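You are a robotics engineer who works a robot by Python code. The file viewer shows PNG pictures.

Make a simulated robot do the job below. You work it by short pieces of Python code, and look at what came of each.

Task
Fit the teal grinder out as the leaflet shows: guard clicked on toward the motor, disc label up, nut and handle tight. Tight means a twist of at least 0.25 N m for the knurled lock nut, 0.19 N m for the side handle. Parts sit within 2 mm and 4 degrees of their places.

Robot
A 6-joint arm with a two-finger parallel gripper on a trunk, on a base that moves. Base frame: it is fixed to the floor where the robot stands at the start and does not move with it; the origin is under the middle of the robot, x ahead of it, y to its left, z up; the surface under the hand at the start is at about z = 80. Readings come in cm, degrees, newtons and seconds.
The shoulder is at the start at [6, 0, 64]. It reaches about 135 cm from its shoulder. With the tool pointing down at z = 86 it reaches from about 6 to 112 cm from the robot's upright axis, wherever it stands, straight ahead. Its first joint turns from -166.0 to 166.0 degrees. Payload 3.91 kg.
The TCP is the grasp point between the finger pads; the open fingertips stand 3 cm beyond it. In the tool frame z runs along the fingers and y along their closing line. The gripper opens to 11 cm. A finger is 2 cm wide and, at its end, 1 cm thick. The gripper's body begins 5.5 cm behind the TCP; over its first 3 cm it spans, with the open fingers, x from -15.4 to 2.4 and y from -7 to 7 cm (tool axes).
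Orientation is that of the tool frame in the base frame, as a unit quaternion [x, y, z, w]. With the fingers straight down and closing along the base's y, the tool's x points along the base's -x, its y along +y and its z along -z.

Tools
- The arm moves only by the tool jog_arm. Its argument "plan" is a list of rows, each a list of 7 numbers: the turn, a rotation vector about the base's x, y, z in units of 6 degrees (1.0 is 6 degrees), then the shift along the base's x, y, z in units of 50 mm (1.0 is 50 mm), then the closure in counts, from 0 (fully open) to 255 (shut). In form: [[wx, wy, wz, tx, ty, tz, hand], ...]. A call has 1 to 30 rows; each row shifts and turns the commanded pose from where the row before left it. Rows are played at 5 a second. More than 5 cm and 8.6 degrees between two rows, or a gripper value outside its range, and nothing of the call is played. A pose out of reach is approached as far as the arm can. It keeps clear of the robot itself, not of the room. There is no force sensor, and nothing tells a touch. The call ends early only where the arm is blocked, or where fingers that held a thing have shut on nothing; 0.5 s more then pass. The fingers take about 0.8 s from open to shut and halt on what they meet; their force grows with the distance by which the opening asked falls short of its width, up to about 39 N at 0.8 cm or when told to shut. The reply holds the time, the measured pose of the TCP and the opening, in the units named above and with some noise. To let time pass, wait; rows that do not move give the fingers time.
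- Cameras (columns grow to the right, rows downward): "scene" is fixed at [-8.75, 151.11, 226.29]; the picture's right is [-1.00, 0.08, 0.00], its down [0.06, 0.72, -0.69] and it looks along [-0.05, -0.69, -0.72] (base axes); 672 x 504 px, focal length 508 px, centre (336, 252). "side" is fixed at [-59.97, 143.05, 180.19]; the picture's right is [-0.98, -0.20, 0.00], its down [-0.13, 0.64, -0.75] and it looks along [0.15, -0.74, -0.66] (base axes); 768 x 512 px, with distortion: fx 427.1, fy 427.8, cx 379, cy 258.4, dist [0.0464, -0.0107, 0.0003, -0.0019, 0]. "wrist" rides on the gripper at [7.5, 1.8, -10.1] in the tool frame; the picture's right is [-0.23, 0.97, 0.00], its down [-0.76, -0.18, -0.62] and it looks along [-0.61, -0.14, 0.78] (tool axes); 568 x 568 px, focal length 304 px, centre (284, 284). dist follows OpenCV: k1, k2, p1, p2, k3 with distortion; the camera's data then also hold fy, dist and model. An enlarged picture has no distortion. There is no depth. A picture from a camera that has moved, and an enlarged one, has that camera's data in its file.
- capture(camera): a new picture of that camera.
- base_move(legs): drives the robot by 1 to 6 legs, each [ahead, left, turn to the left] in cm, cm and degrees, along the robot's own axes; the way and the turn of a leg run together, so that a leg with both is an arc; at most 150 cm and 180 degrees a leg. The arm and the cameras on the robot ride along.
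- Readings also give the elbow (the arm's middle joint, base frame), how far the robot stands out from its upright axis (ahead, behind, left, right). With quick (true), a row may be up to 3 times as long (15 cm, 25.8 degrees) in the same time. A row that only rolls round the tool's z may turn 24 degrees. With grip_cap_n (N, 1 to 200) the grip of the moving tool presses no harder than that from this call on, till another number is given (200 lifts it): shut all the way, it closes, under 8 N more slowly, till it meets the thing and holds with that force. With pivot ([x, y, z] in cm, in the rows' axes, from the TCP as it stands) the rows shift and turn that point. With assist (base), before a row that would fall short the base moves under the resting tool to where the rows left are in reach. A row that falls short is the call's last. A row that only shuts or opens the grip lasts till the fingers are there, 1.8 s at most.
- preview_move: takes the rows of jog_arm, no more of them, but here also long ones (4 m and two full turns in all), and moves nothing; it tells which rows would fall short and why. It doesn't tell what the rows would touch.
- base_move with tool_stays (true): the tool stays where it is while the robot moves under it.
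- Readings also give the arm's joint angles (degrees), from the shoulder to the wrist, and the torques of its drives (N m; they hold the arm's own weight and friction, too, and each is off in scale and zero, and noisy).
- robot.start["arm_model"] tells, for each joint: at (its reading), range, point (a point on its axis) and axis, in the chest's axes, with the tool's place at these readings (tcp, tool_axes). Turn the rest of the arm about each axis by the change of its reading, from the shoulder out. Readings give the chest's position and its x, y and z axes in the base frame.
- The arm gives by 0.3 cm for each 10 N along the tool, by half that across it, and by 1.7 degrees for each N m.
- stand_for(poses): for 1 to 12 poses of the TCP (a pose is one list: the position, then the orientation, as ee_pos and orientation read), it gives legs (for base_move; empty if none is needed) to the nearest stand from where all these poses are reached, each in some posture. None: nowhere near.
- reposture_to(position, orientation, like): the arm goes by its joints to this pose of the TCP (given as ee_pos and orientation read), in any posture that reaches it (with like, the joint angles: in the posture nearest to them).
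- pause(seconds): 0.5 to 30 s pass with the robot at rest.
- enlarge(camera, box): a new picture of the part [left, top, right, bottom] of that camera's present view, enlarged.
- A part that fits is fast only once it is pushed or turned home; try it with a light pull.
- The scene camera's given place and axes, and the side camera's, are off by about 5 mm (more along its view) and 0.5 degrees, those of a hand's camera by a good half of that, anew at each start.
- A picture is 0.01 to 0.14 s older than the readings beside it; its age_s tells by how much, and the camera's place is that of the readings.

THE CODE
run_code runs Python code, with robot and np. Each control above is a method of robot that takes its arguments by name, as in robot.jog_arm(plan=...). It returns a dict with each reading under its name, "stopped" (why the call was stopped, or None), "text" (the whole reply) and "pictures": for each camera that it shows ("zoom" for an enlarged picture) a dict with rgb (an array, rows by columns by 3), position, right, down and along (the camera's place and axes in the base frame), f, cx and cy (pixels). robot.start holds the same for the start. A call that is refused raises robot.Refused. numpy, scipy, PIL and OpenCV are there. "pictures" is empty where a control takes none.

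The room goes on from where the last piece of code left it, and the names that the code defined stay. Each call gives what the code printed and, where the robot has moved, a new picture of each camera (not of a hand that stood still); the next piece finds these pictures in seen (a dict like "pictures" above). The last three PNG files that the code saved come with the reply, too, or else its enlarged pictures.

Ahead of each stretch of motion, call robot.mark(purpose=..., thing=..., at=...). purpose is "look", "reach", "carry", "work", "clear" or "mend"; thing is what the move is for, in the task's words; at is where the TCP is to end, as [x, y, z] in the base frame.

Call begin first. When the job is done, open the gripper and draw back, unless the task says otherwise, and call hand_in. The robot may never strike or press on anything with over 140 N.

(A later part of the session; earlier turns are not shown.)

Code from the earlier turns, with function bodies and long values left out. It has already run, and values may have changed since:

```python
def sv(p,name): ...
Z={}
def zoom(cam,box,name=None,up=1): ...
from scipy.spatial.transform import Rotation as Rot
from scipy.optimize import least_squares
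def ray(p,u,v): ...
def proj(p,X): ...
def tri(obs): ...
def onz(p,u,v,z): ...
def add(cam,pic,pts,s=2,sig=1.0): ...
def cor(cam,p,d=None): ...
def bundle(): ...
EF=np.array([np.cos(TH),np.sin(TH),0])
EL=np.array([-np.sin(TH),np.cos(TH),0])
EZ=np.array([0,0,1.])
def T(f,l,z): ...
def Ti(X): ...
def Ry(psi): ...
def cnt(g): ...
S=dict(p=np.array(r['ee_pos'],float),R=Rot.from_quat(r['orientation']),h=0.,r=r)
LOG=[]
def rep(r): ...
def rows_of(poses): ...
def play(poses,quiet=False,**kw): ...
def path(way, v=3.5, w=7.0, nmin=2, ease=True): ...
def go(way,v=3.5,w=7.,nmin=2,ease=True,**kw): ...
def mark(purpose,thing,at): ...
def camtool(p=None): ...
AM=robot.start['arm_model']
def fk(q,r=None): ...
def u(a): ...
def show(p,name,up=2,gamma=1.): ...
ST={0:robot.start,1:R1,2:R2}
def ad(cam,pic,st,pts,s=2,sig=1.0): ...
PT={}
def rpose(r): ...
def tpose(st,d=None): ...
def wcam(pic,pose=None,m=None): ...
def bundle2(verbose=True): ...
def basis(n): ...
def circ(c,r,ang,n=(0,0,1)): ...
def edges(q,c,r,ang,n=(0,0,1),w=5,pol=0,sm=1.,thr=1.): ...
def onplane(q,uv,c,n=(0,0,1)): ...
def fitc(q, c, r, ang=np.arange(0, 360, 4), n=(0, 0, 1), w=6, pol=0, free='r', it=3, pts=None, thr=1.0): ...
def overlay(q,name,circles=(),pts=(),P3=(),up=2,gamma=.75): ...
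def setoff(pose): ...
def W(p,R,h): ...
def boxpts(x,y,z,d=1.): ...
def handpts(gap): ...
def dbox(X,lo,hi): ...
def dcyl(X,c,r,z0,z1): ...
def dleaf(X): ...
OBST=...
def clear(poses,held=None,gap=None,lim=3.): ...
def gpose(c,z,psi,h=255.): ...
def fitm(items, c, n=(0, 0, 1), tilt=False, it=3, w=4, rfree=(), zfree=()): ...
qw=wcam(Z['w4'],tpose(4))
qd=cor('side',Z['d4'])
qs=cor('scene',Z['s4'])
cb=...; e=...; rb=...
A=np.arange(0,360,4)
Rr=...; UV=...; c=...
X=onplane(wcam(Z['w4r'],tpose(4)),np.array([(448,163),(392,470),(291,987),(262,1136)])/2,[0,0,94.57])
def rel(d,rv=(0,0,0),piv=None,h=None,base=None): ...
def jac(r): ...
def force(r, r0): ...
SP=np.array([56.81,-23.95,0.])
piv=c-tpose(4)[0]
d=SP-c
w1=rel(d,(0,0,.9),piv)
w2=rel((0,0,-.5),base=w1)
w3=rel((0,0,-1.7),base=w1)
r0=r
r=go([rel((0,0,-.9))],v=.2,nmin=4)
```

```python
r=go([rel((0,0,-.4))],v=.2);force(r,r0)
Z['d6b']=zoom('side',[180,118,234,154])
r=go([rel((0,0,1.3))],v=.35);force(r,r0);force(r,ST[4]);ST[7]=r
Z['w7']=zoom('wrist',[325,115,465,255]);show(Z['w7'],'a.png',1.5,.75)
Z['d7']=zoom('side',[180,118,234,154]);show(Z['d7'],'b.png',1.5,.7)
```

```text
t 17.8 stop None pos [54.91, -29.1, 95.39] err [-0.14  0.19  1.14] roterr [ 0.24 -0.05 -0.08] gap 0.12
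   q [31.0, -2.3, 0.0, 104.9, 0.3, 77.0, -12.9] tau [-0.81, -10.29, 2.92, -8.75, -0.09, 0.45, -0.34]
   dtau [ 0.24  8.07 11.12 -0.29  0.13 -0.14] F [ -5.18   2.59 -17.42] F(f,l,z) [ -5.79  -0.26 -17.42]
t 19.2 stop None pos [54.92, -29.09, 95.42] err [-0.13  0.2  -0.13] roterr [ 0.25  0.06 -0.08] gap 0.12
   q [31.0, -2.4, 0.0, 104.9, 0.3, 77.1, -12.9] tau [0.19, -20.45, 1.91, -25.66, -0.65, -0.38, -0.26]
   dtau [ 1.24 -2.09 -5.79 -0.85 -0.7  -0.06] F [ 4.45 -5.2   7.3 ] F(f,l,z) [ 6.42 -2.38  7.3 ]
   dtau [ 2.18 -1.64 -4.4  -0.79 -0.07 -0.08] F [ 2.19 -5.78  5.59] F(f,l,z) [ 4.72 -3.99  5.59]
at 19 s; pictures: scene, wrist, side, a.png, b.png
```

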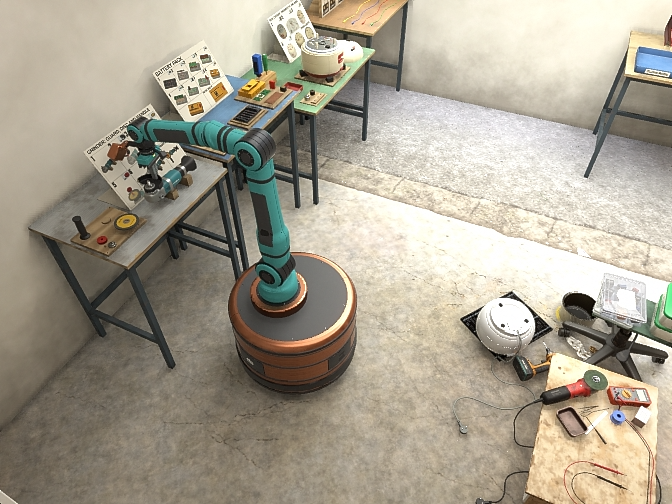

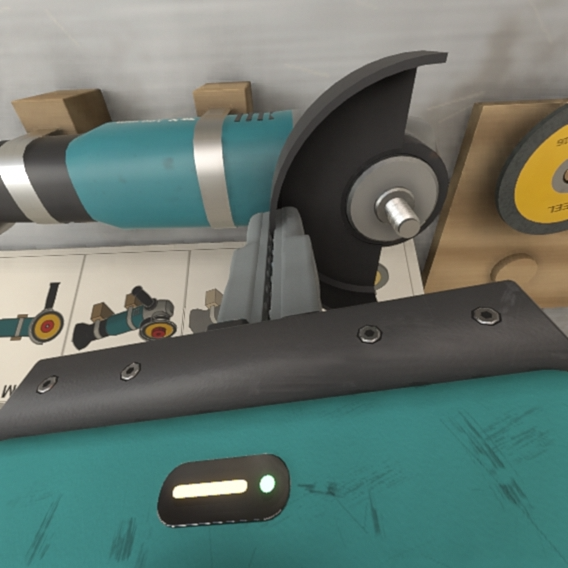

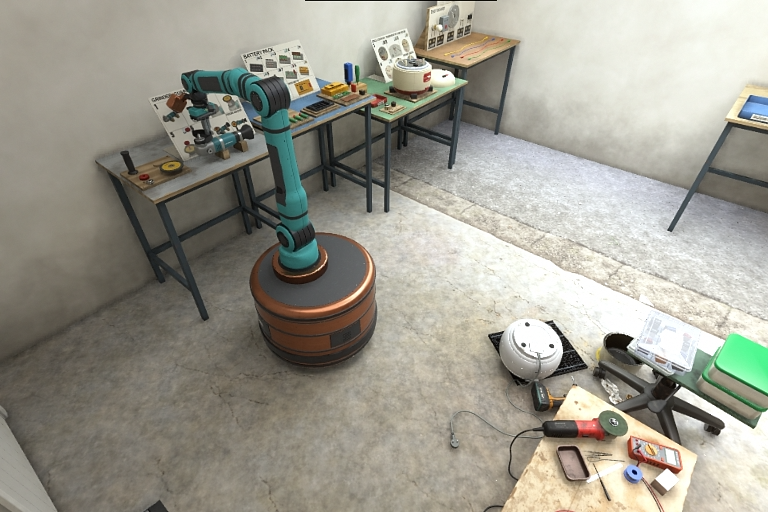

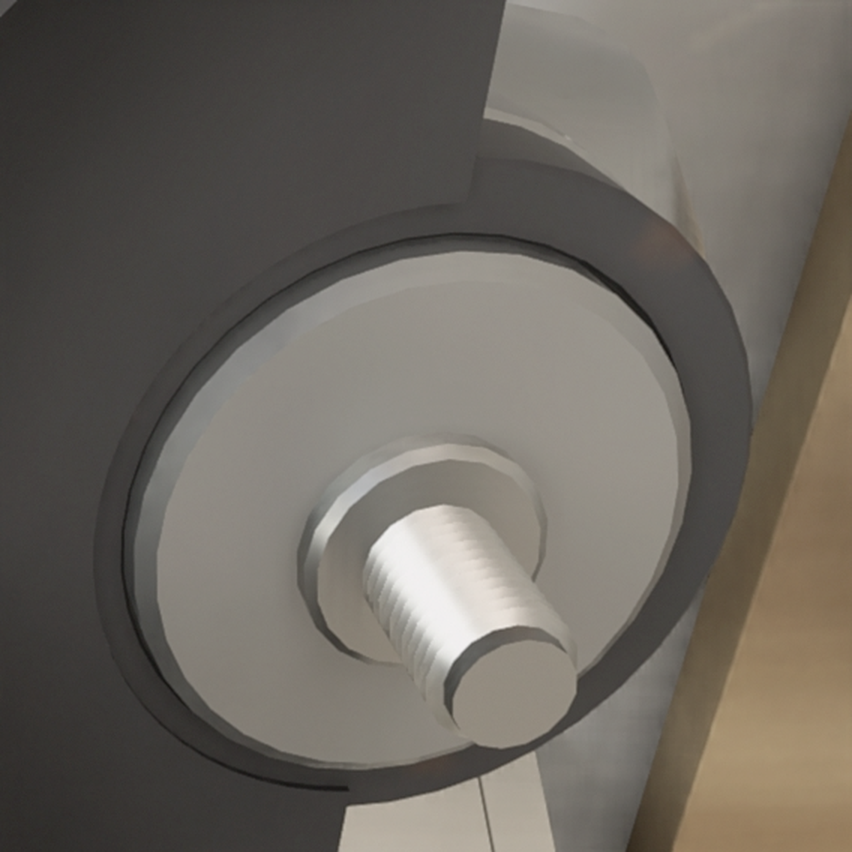

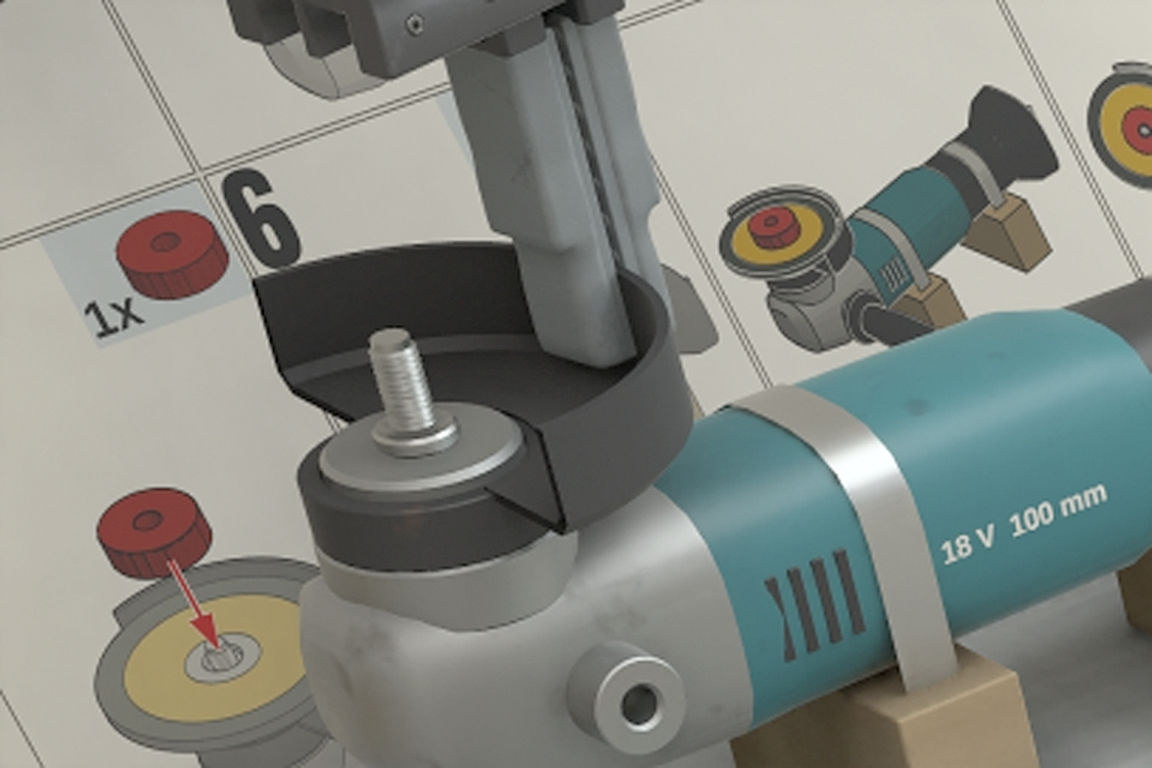

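```python
OBST['guard']=lambda X:np.where(X[:,1]<0,np.hypot(np.maximum(np.abs(np.hypot(X[:,0]-.61,X[:,1])-5.57)-.13,0),np.maximum(np.abs(X[:,2]-92.9)-1.3,0)),np.sqrt(np.maximum(np.abs(np.abs(X[:,0]-.61)-5.57)-.13,0)**2+X[:,1]**2+np.maximum(np.abs(X[:,2]-92.9)-1.3,0)**2))
S['dp']=np.array([-.12,.13,.15]);S['dR']=Rot.from_rotvec(np.radians([.07,0,0]))
fl=PT['fl']*[1,1,0];print(fl)
mark('clear','guard',np.array(r['ee_pos'])+[0,0,3.6])
w0=rel((0,0,-.25),h=cnt(1.6))
play([w0,w0],quiet=True)
mark('reach','flange',fl+84.3*EZ)
ps=path([rel((0,0,3.2),h=cnt(1.8)),W(T(1,3,99.8),Ry(-6),cnt(3.5)),W(T(.5,20,95),Ry(15),cnt(5)),W(fl+87.5*EZ,Ry(20),cnt(5))],v=3.8)
clear(ps)
r=play(ps);ST[8]=r
Z['w8']=zoom('wrist',[215,130,335,250]);show(Z['w8'],'a.png',2,.75)
Z['w8b']=zoom('wrist',[60,0,460,400]);show(Z['w8b'],'b.png',2,.75)
Z['d8']=zoom('side',[100,125,205,195]);show(Z['d8'],'c.png',2,.8)
```

```text
[70.03 -0.01  0.  ]
13 rows; near: {('fing', 'head'): (1.7, 0), ('fing', 'guard'): (0.6, 0), ('fing', 'nut'): (2.1, 12)}
t 23.6 stop None pos [70.29, 0.06, 87.65] err [0.14 0.2  0.3 ] roterr [-0.08  0.21 -0.08] gap 5.0
   q [-0.2, 6.0, 0.0, 103.7, -0.2, 70.2, -19.7] tau [-0.93, -23.37, 2.26, -21.5, 0.34, -0.43, -0.14]
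at 24 s; pictures: scene, wrist, side, a.png, b.png, c.png
```

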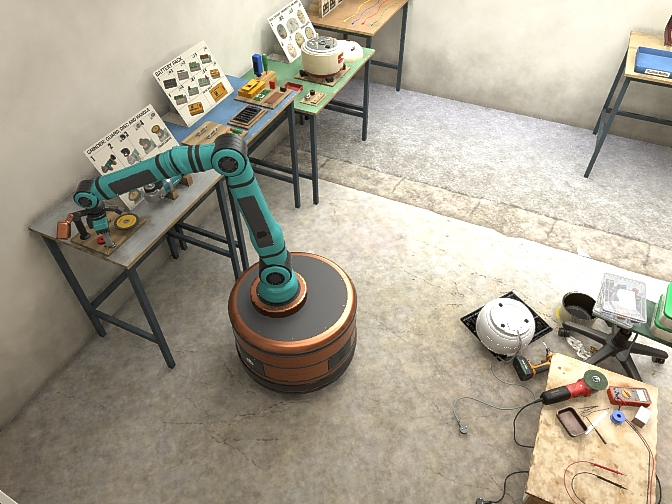

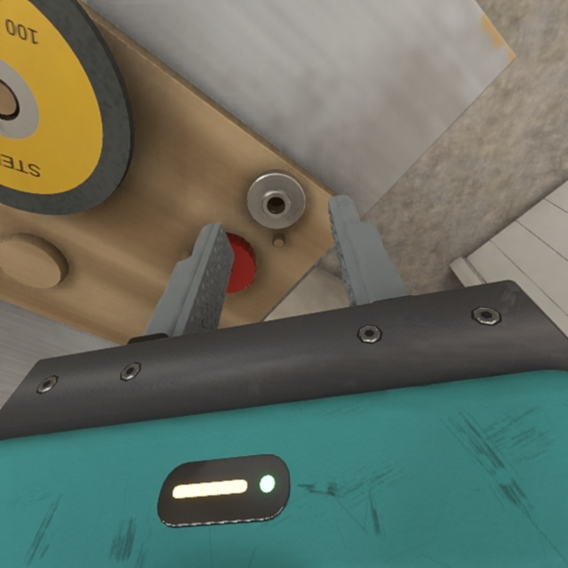

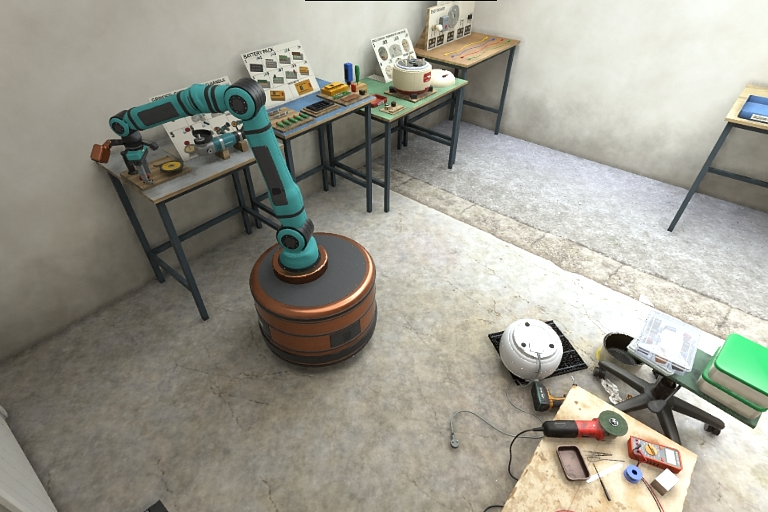

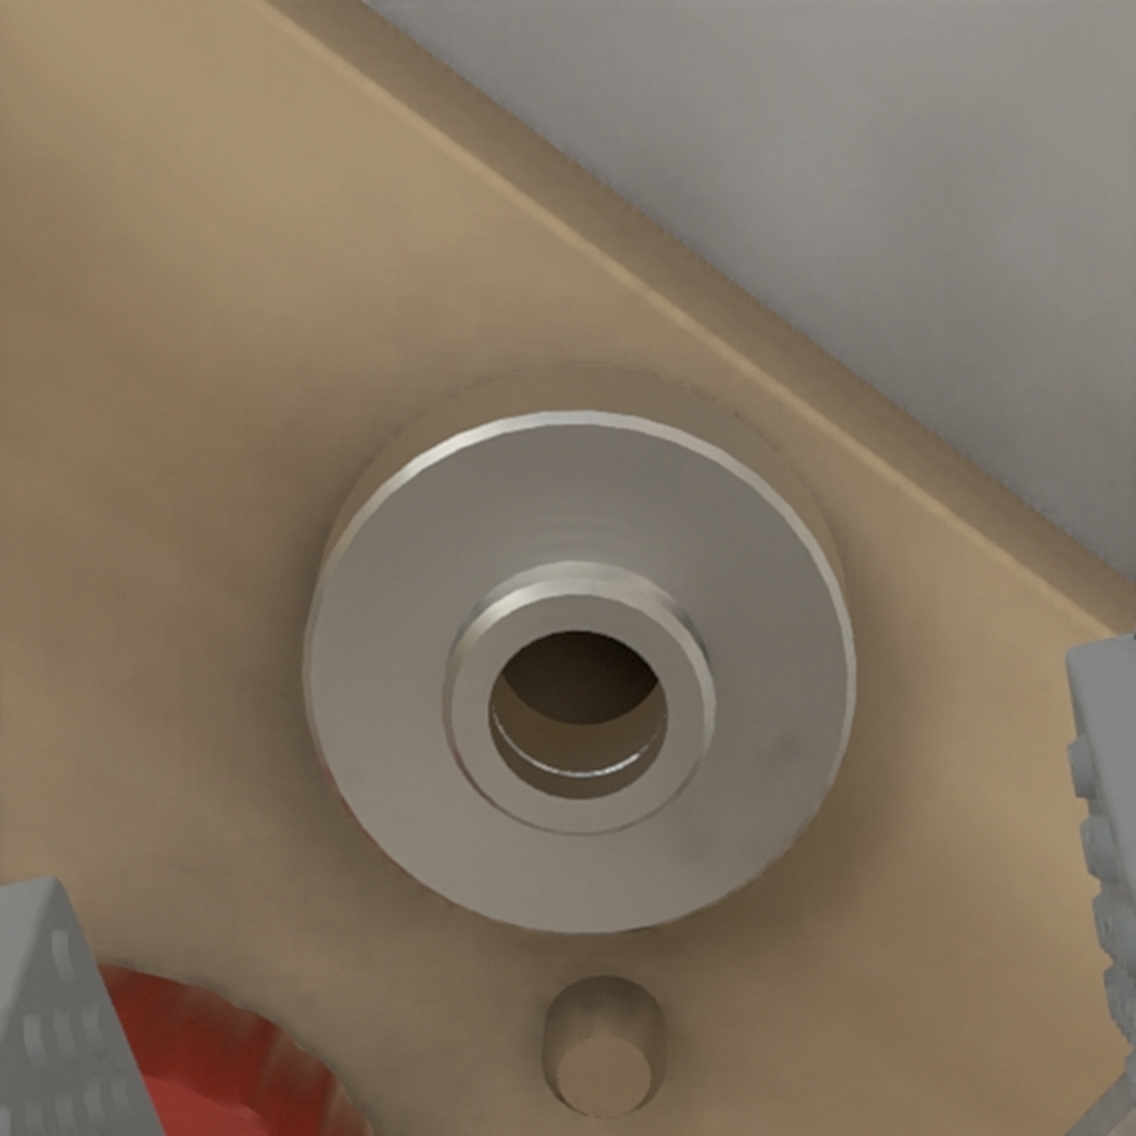

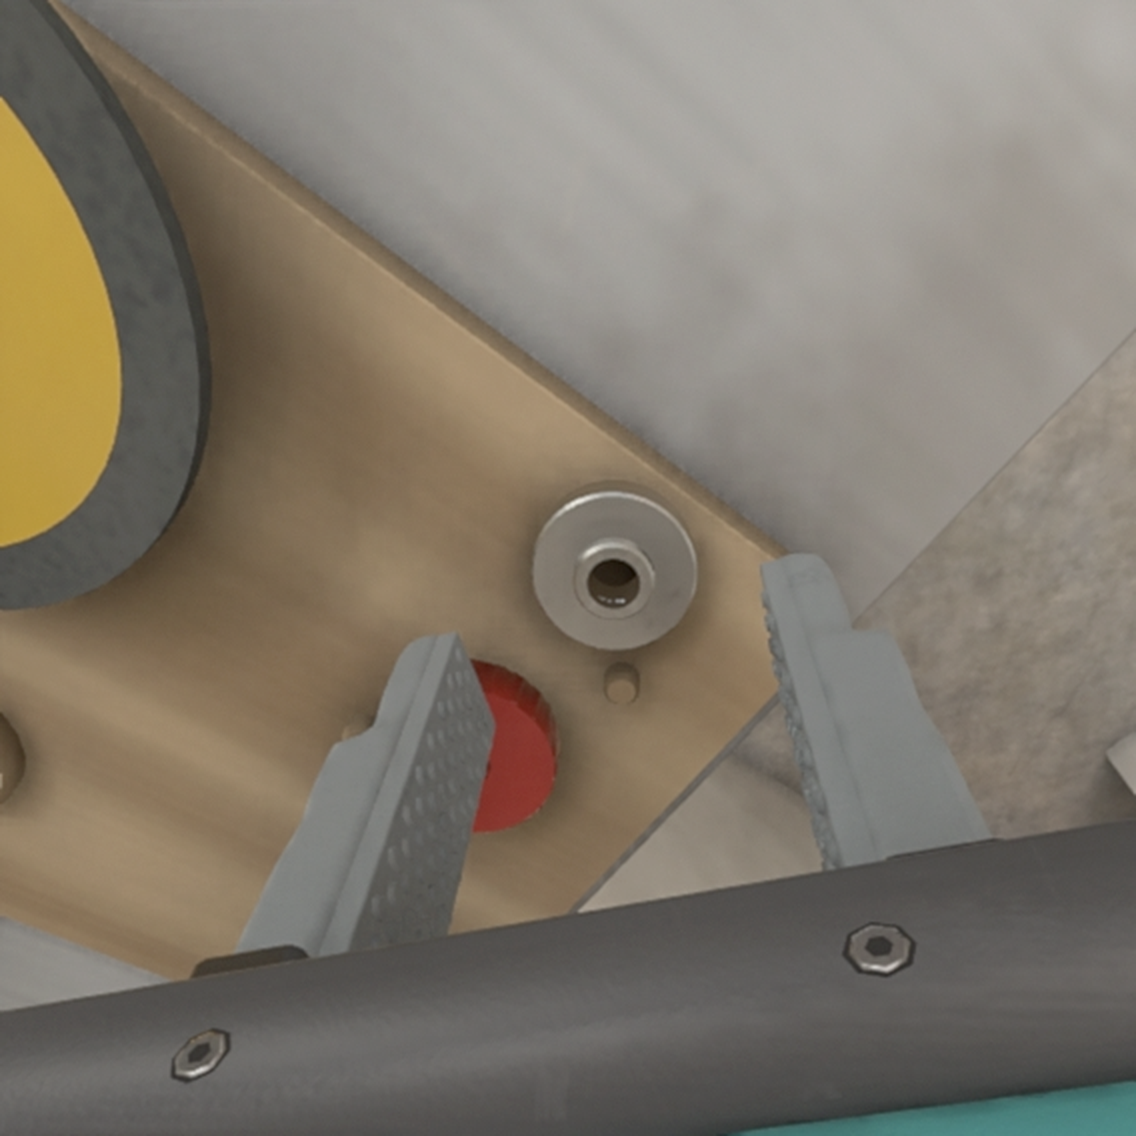

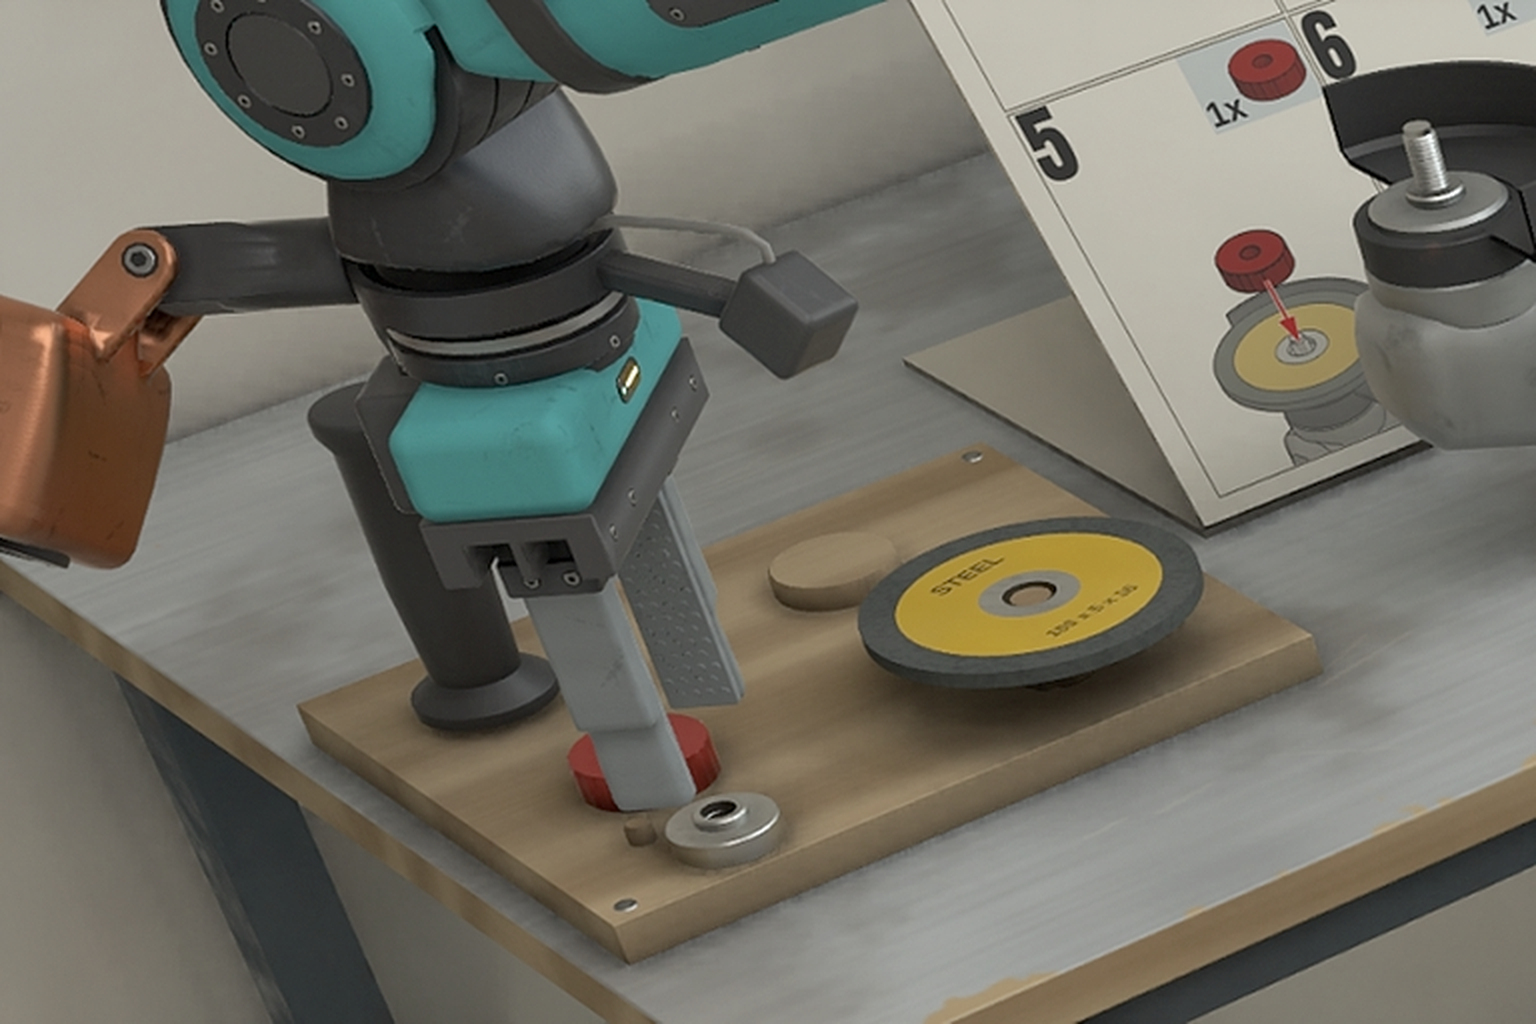

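```python
ad('wrist',Z['w8'],8,dict(fl=(578,716),F_Lf=(58,876),F_Rf=(1066,651)))
ad('side',Z['d8'],8,dict(T_cu=(140,259),T_a=(501,379),T_s4=(615,530),T_s3=(632,496),T_s2=(676,414),T_s1=(693,383),fl=(717,808)))
Z['s8']=zoom('scene',[50,185,150,260]);show(Z['s8'],'b.png',2,.8)
bundle2();print(PT['fl'],tpose(8)[0])
qw=wcam(Z['w8'],tpose(8));qd=cor('side',Z['d_parts']);qs=cor('scene',Z['s_parts2']);q1=wcam(Z['w1_parts'],tpose(1))
c,n,Rr,Dz,UV=fitm([(qw,'hole',.53,0,A,1),(qs,'hole',.53,0,A,1),(q1,'hole',.53,0,A,1),(qw,'face',1.62,-.33,np.arange(140,240,4),1),(qw,'rim',1.67,-.38,np.arange(-90,100,4),0)],PT['fl'],rfree=['hole','face','rim'],w=3)
overlay(qw,'a.png',[(c+Dz[k]*EZ,Rr[k]) for k in Rr]+[(c-1.15*EZ,.53),(c-1.15*EZ,1.68)],np.vstack([UV[0],UV[3],UV[4]]))
```

```text
rms 0.6965970879281373 [('scene', 'sp', 0, 2.8), ('scene', 'hole', 4, 1.9), ('scene', 'f3', 0, 1.8), ('wrist', 'lBL', 1, 1.7), ('wrist', 'f3', 4, 1.6), ('side', 'bNt', 0, 1.6)]
{'scene': array([ 0.11,  0.05,  0.6 ,  0.43, -0.15, -0.15]), 'side': array([-0.  , -0.16, -0.1 ,  0.38,  0.2 , -0.08]), 'mount': array([-0.61,  0.14, -0.18,  0.03, -0.11,  0.19]), 'fin': array([0.95, 0.08, 3.  ])}
{0: array([-0.  ,  0.02,  0.06,  0.08, -0.08, -0.08]), 1: array([-0.01,  0.  ,  0.  ,  0.02,  0.11, -0.05]), 2: array([-0.  , -0.06, -0.07,  0.01, -0.01, -0.1 ]), 4: array([ 0.08,  0.  ,  0.06, -0.11,  0.07,  0.09]), 8: array([-0.05,  0.05, -0.05,  0.03, -0.02,  0.04])}
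sd mount [0.04 0.02 0.06 0.07 0.11 0.07]
[70.05 -0.05 82.37] [70.24  0.11 87.6 ]
c [70.05  -0.051 82.377] n(deg) [ 0.   0.  57.3] {'hole': 0.512, 'face': 1.588, 'rim': 1.605} {'hole': 0.0, 'face': -0.33, 'rim': -0.38} med 0.25 [90, 90, 90, 1, 20]
at 24 s; pictures: b.png, a.png
```

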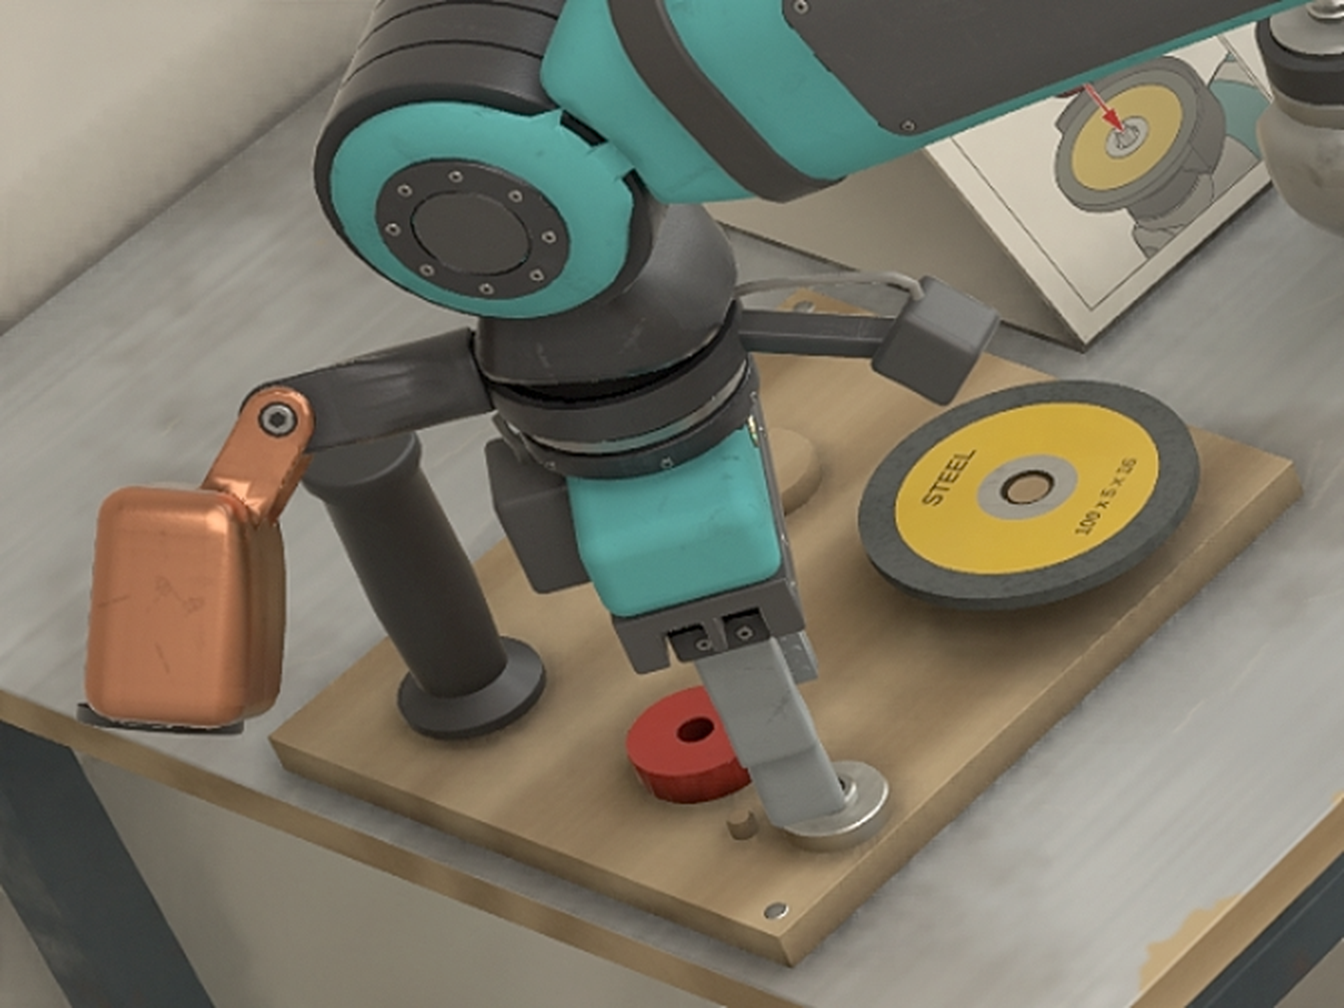

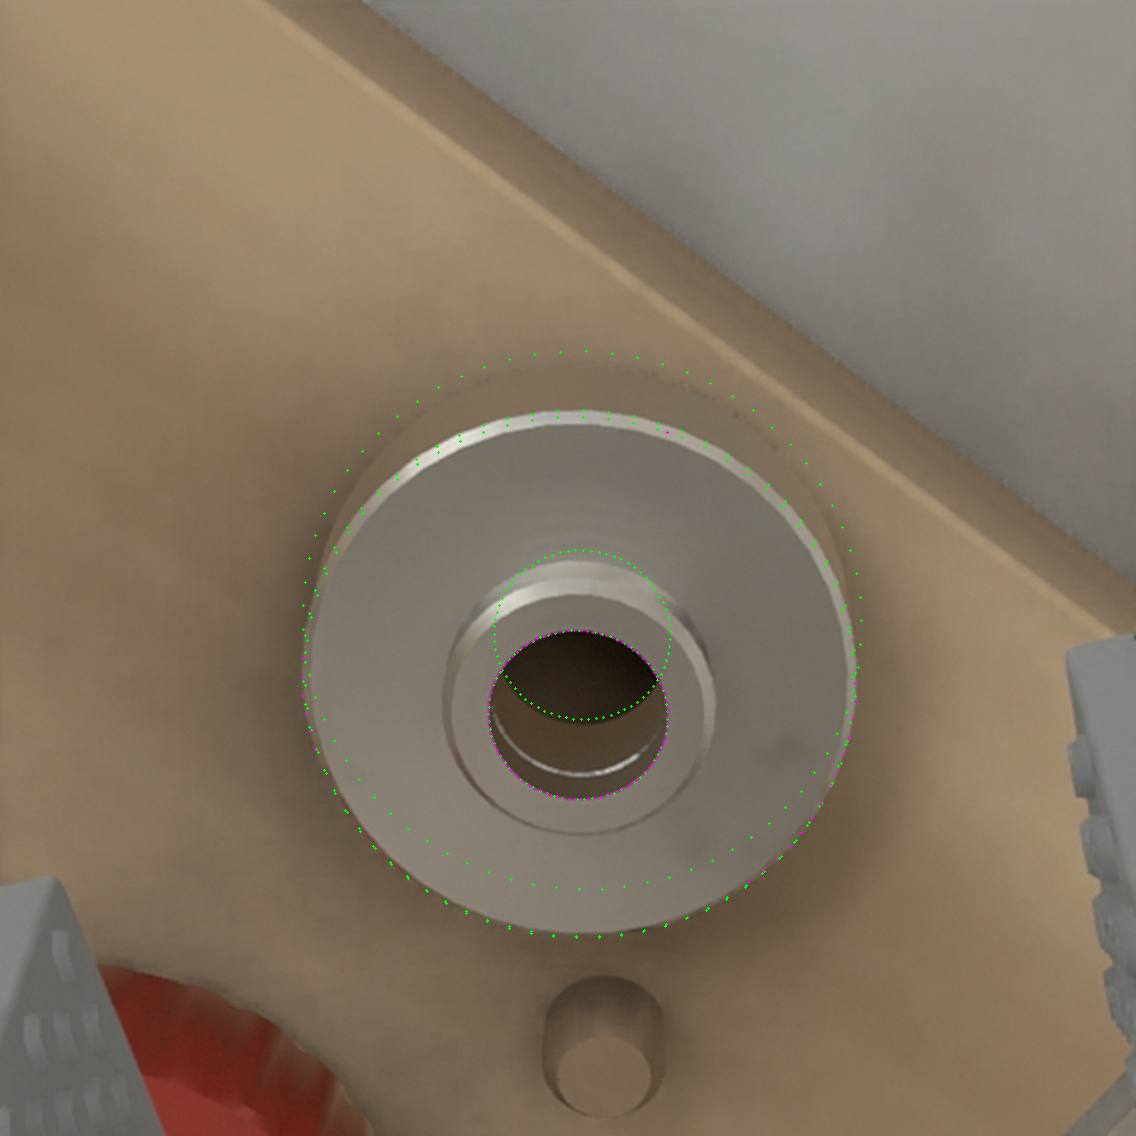

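```python
ad('scene',Z['s8'],8,dict(T_cu=(277,418),T_a=(668,463)))
c,n,FLR,FLZ,UV=fitm([(qw,'hole',.512,0,A,1),(qs,'hole',.512,0,A,1),(q1,'hole',.512,0,A,1),(qw,'face',1.55,-.35,np.arange(150,240,4),1),(qw,'rim',1.6,-.4,np.arange(-90,100,4),0),(qw,'rim',1.6,-.4,np.arange(150,240,4),-1)],PT['fl'],rfree=['hole','face','rim'],zfree=['rim'],w=3)
setoff(tpose(8));S['dp'][2]=.12
fl=c*[1,1,0]
ps=path([W(fl+86*EZ,Ry(20),cnt(4.7)),W(fl+84.4*EZ,Ry(20),cnt(4.3))],v=.9)
r=play(ps+[(ps[-1][0],ps[-1][1],255.)],grip_cap_n=16);ST[9]=r;force(r,ST[8])
Z['w9']=zoom('wrist',[210,160,330,280]);show(Z['w9'],'a.png',2,.75)
Z['d9']=zoom('side',[130,165,175,195]);show(Z['d9'],'b.png',1.5,.8)
```

```text
c [70.051 -0.05  82.377] n(deg) [ 0.   0.  57.3] {'hole': 0.511, 'face': 1.544, 'rim': 1.598} {'hole': 0.0, 'face': -0.35, 'rim': -0.413} med 0.3 [90, 90, 90, 23, 48, 23]
offset [0.09 0.25 0.25] [-0.05  0.19 -0.04]
t 26.4 stop None pos [69.69, -0.25, 84.43] err [-0.27  0.05  0.15] roterr [ 0.08  0.09 -0.  ] gap 3.04
   q [0.2, 6.4, 0.0, 106.7, 0.2, 66.5, -20.3] tau [-2.85, -23.29, 2.13, -19.43, 0.3, -0.09, -0.17]
   dtau [-1.92  0.08  2.07 -0.04  0.34 -0.03] F [-3.65  3.03 -1.32] F(f,l,z) [-4.66  0.87 -1.32]
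at 26 s; pictures: scene, wrist, side, a.png, b.png
```

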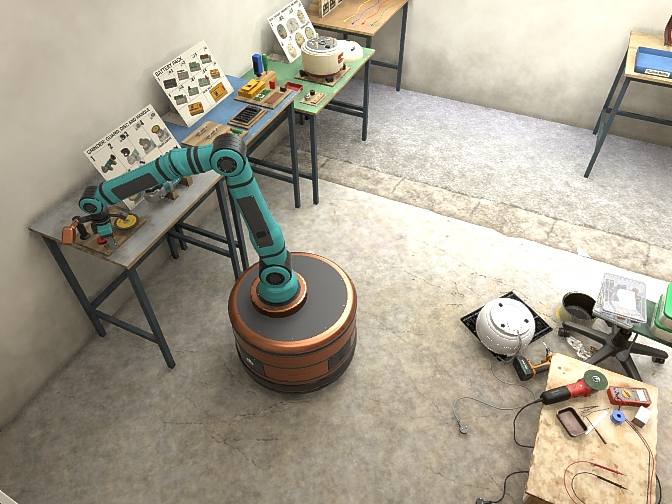

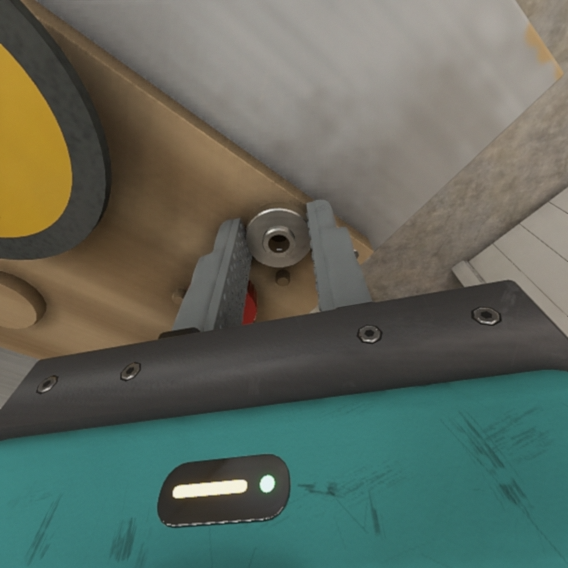

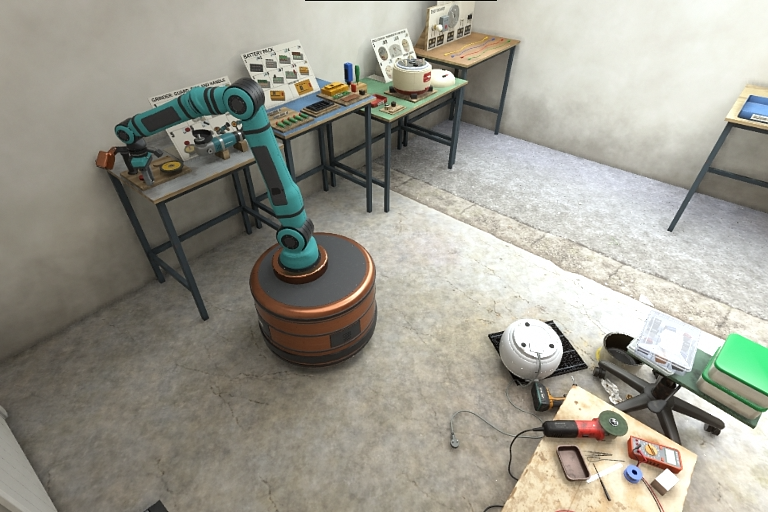

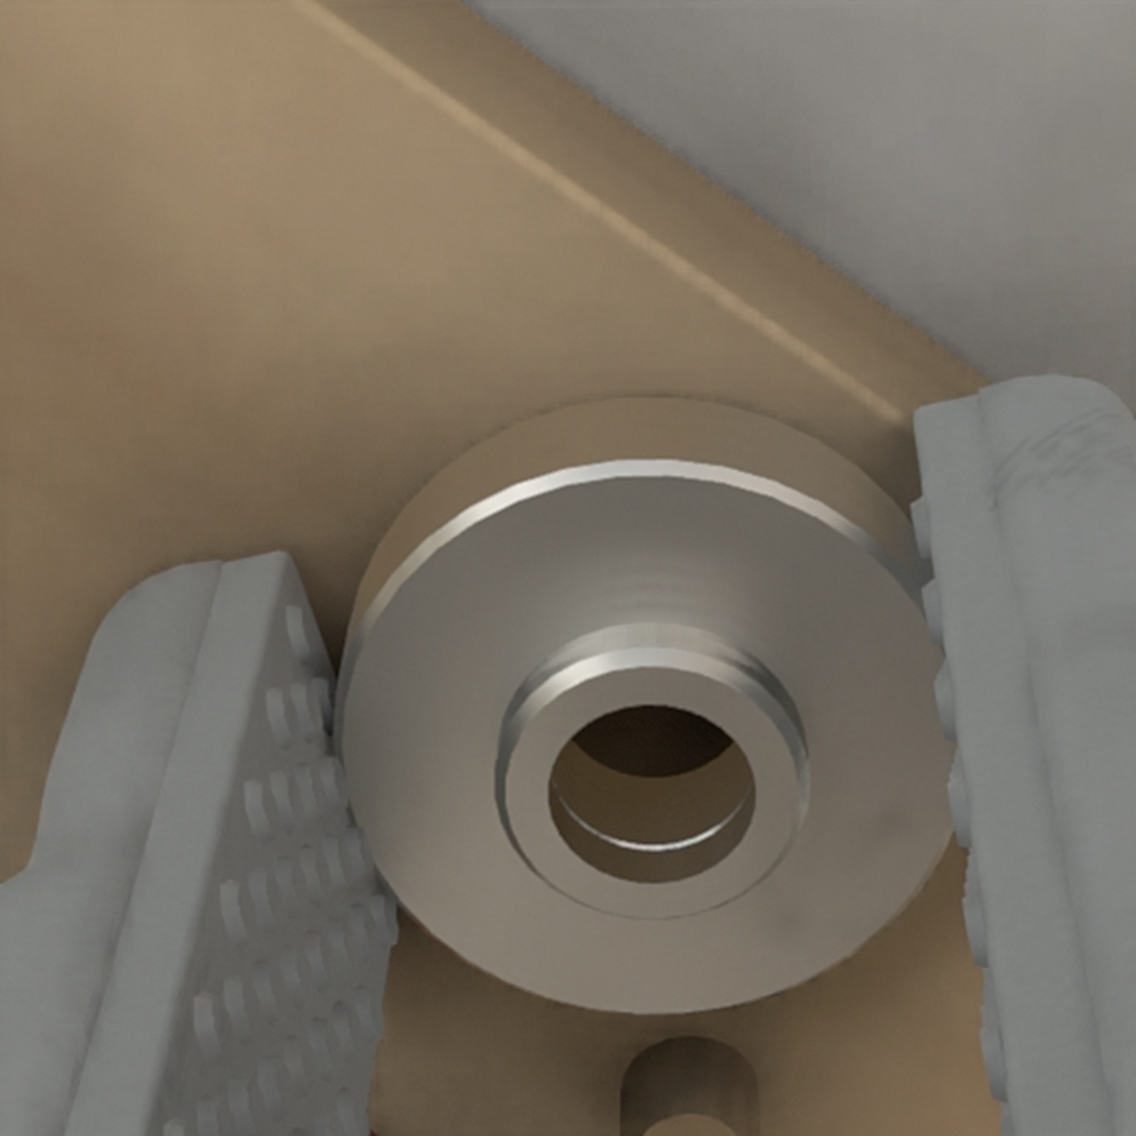

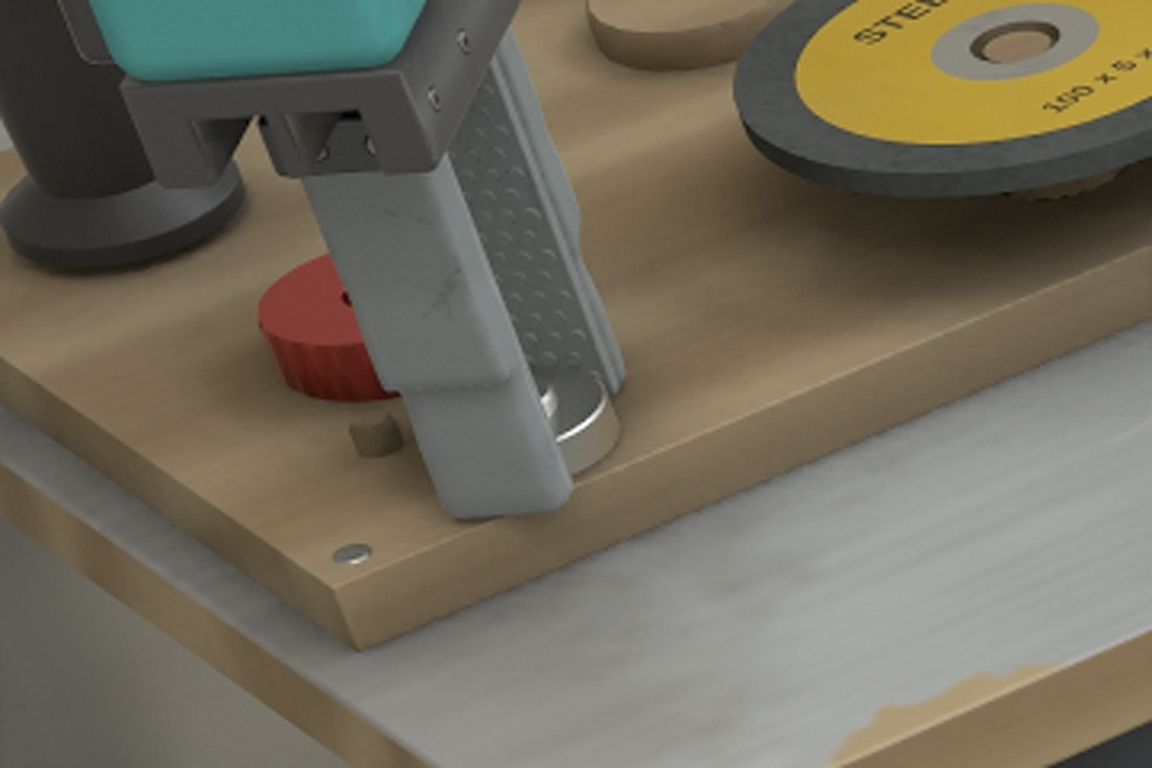

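```python
def fit_flange(pic,c0=(-.35,0,2.0)):
    q=wcam(pic);n=(0,0,-1)
    return q,fitm([(q,'hole',.511,0,A,1),(q,'face',1.544,-.35,np.arange(-50,50,3),1),(q,'rim',1.598,-.413,np.arange(-50,50,3),-1),(q,'rim',1.598,-.413,np.arange(130,230,3),0)],c0,n,w=5)
q=wcam(Z['w9']);c0=onplane(q,[(652/2,794/2)],[0,0,2.0])[0]
q,(cf,n,Rr,Dz,UV)=fit_flange(Z['w9'],c0)
prev=None
for p,R,h,r in LOG:
    e=np.concatenate([(np.array(r['ee_pos'])-p)/100,(Rot.from_quat(r['orientation'])*R.inv()).as_rotvec()])
    print(r['t'],e[:3]*100,'dq',np.degrees(np.linalg.solve(jac(r).T,e)),'fk-ee',fk(r['joint angles'],r)[0]-r['ee_pos'],np.array(r['joint torques'])[[0,1,3,4,5,6]])
```

```text
c [-0.289 -0.012  2.02 ] n(deg) [  0.    0.  -57.3] {'hole': 0.511, 'face': 1.544, 'rim': 1.598} {'hole': 0.0, 'face': -0.35, 'rim': -0.413} med 0.3 [90, 34, 34, 34]
5.4 [-0.22  0.29  0.26] dq [-0.15 -0.3   0.06  0.    0.24  0.37] fk-ee [-0.26  0.18  0.17] [ -2.05 -21.32 -20.86   0.33  -0.22  -0.06]
7.7 [-0.18  0.16  0.1 ] dq [-0.09 -0.14  0.08 -0.04  0.31  0.14] fk-ee [-0.32  0.08  0.09] [ -1.77 -31.95 -20.93   0.47  -0.33  -0.19]
9.8 [-0.16  0.19  0.16] dq [-0.11 -0.2   0.12 -0.04  0.14 -0.22] fk-ee [-0.21  0.03  0.02] [ -1.39 -33.23 -21.86   0.57  -0.53  -0.14]
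13.5 [-0.09  0.09  0.41] dq [ 0.08 -0.2  -0.22  0.32  0.28 -0.12] fk-ee [-0.04  0.17  0.2 ] [ -1.99 -18.81 -21.26   0.14  -0.31  -0.18]
15.3 [-0.11  0.08  0.13] dq [ 0.08 -0.25  0.12  0.26 -0.16 -0.16] fk-ee [-0.08  0.2   0.24] [ -1.05 -18.36 -19.87   0.2    0.32  -0.2 ]
16.7 [-0.14  0.19  0.74] dq [-0.01 -0.28 -0.49  0.23  0.84  0.04] fk-ee [-0.02  0.08  0.17] [ -1.54 -14.76 -14.66  -0.12   0.73  -0.34]
17.8 [-0.14  0.19  1.14] dq [-0.01 -0.33 -0.85  0.23  1.26  0.05] fk-ee [-0.09  0.03  0.12] [ -0.81 -10.29  -8.75  -0.09   0.45  -0.34]
19.2 [-0.13  0.2  -0.13] dq [-0.04 -0.13  0.27  0.19  0.04  0.08] fk-ee [-0.06  0.02  0.1 ] [  0.19 -20.45 -25.66  -0.65  -0.38  -0.26]
20.0 [-0.03 -0.    0.11] dq [ 0.03  0.04 -0.16  0.04  0.36  0.05] fk-ee [-0.11  0.22  0.23] [ -2.3  -17.73 -21.41   0.29  -0.52  -0.02]
23.6 [0.14 0.2  0.3 ] dq [-0.2   0.13 -0.48 -0.09  0.56  0.31] fk-ee [-0.27  0.25  0.19] [ -0.93 -23.37 -21.5    0.34  -0.43  -0.14]
26.4 [-0.27  0.05  0.15] dq [-0.02 -0.26  0.16  0.09  0.2  -0.01] fk-ee [-0.1   0.25  0.21] [ -2.85 -23.29 -19.43   0.3   -0.09  -0.17]
at 26 s; pictures: none, as the robot has not moved
```

```python
SP=PT['sp']*[1,1,0];ZS=PT['sp'][2];print(SP,ZS)
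S['dp']=np.array([-.08,.08,.19]);S['dR']=Rot.from_rotvec(np.radians([.05,-.1,0]))
def over(c,z,psi,h,ct):
    R=Ry(psi);p=np.array(c,float)*[1,1,0]-R.apply(np.array(ct)*[1,1,0])+z*EZ;return W(p,R,h)
def chain(*segs):
    # segments (way, v) joined without a stop
    sv_=(S['p'],S['R'],S['h']);out=[]
    for way,kw in segs:
        out+=path(way,**kw);S['p'],S['R'],S['h']=out[-1]
    S['p'],S['R'],S['h']=sv_;return out
ps=chain(([rel((0,0,3)),over(T(0,21,0),94.5,32,255,cf),over(T(.3,6,0),100,55,255,cf),over(SP,99.3,61,255,cf)],dict(v=3.8)),([over(SP,ZS+3.17+.3,61,255,cf)],dict(v=.35,ease=False)))
clear(ps,circ(cf+[0,0,1.15],1.6,A),3.1)
mark('carry','flange',SP+95.7*EZ)
r=play(ps);ST[10]=r
Z['w10']=zoom('wrist',[200,130,360,290]);show(Z['w10'],'a.png',2,.75)
Z['d10']=zoom('side',[180,112,234,148]);show(Z['d10'],'b.png',1.5,.7)
Z['s10']=zoom('scene',[115,150,179,198]);show(Z['s10'],'c.png',1.5,.7)
```

```text
[ 56.82 -23.96   0.  ] 94.54606859867471
16 rows; near: {('fing', 'table'): (2.4, 0), ('fing', 'board'): (1.2, 0), ('fing', 'nut'): (0.8, 0), ('held', 'table'): (2.3, 0), ('held', 'board'): (1.0, 0), ('held', 'nut'): (1.6, 0), ('held', 'head'): (1.1, 15), ('fing', 'head'): (1.2, 15), ('fing', 'guard'): (2.7, 15)}
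t 30.8 stop None pos [56.65, -24.03, 97.95] err [-0.1   0.26  0.12] roterr [0.35 0.07 0.18] gap 3.06
   q [25.5, -3.4, 0.0, 103.2, 0.1, 80.4, -86.6] tau [-1.77, -17.33, 2.58, -22.06, 0.36, -0.04, -0.09]
at 31 s; pictures: scene, wrist, side, a.png, b.png, c.png
```

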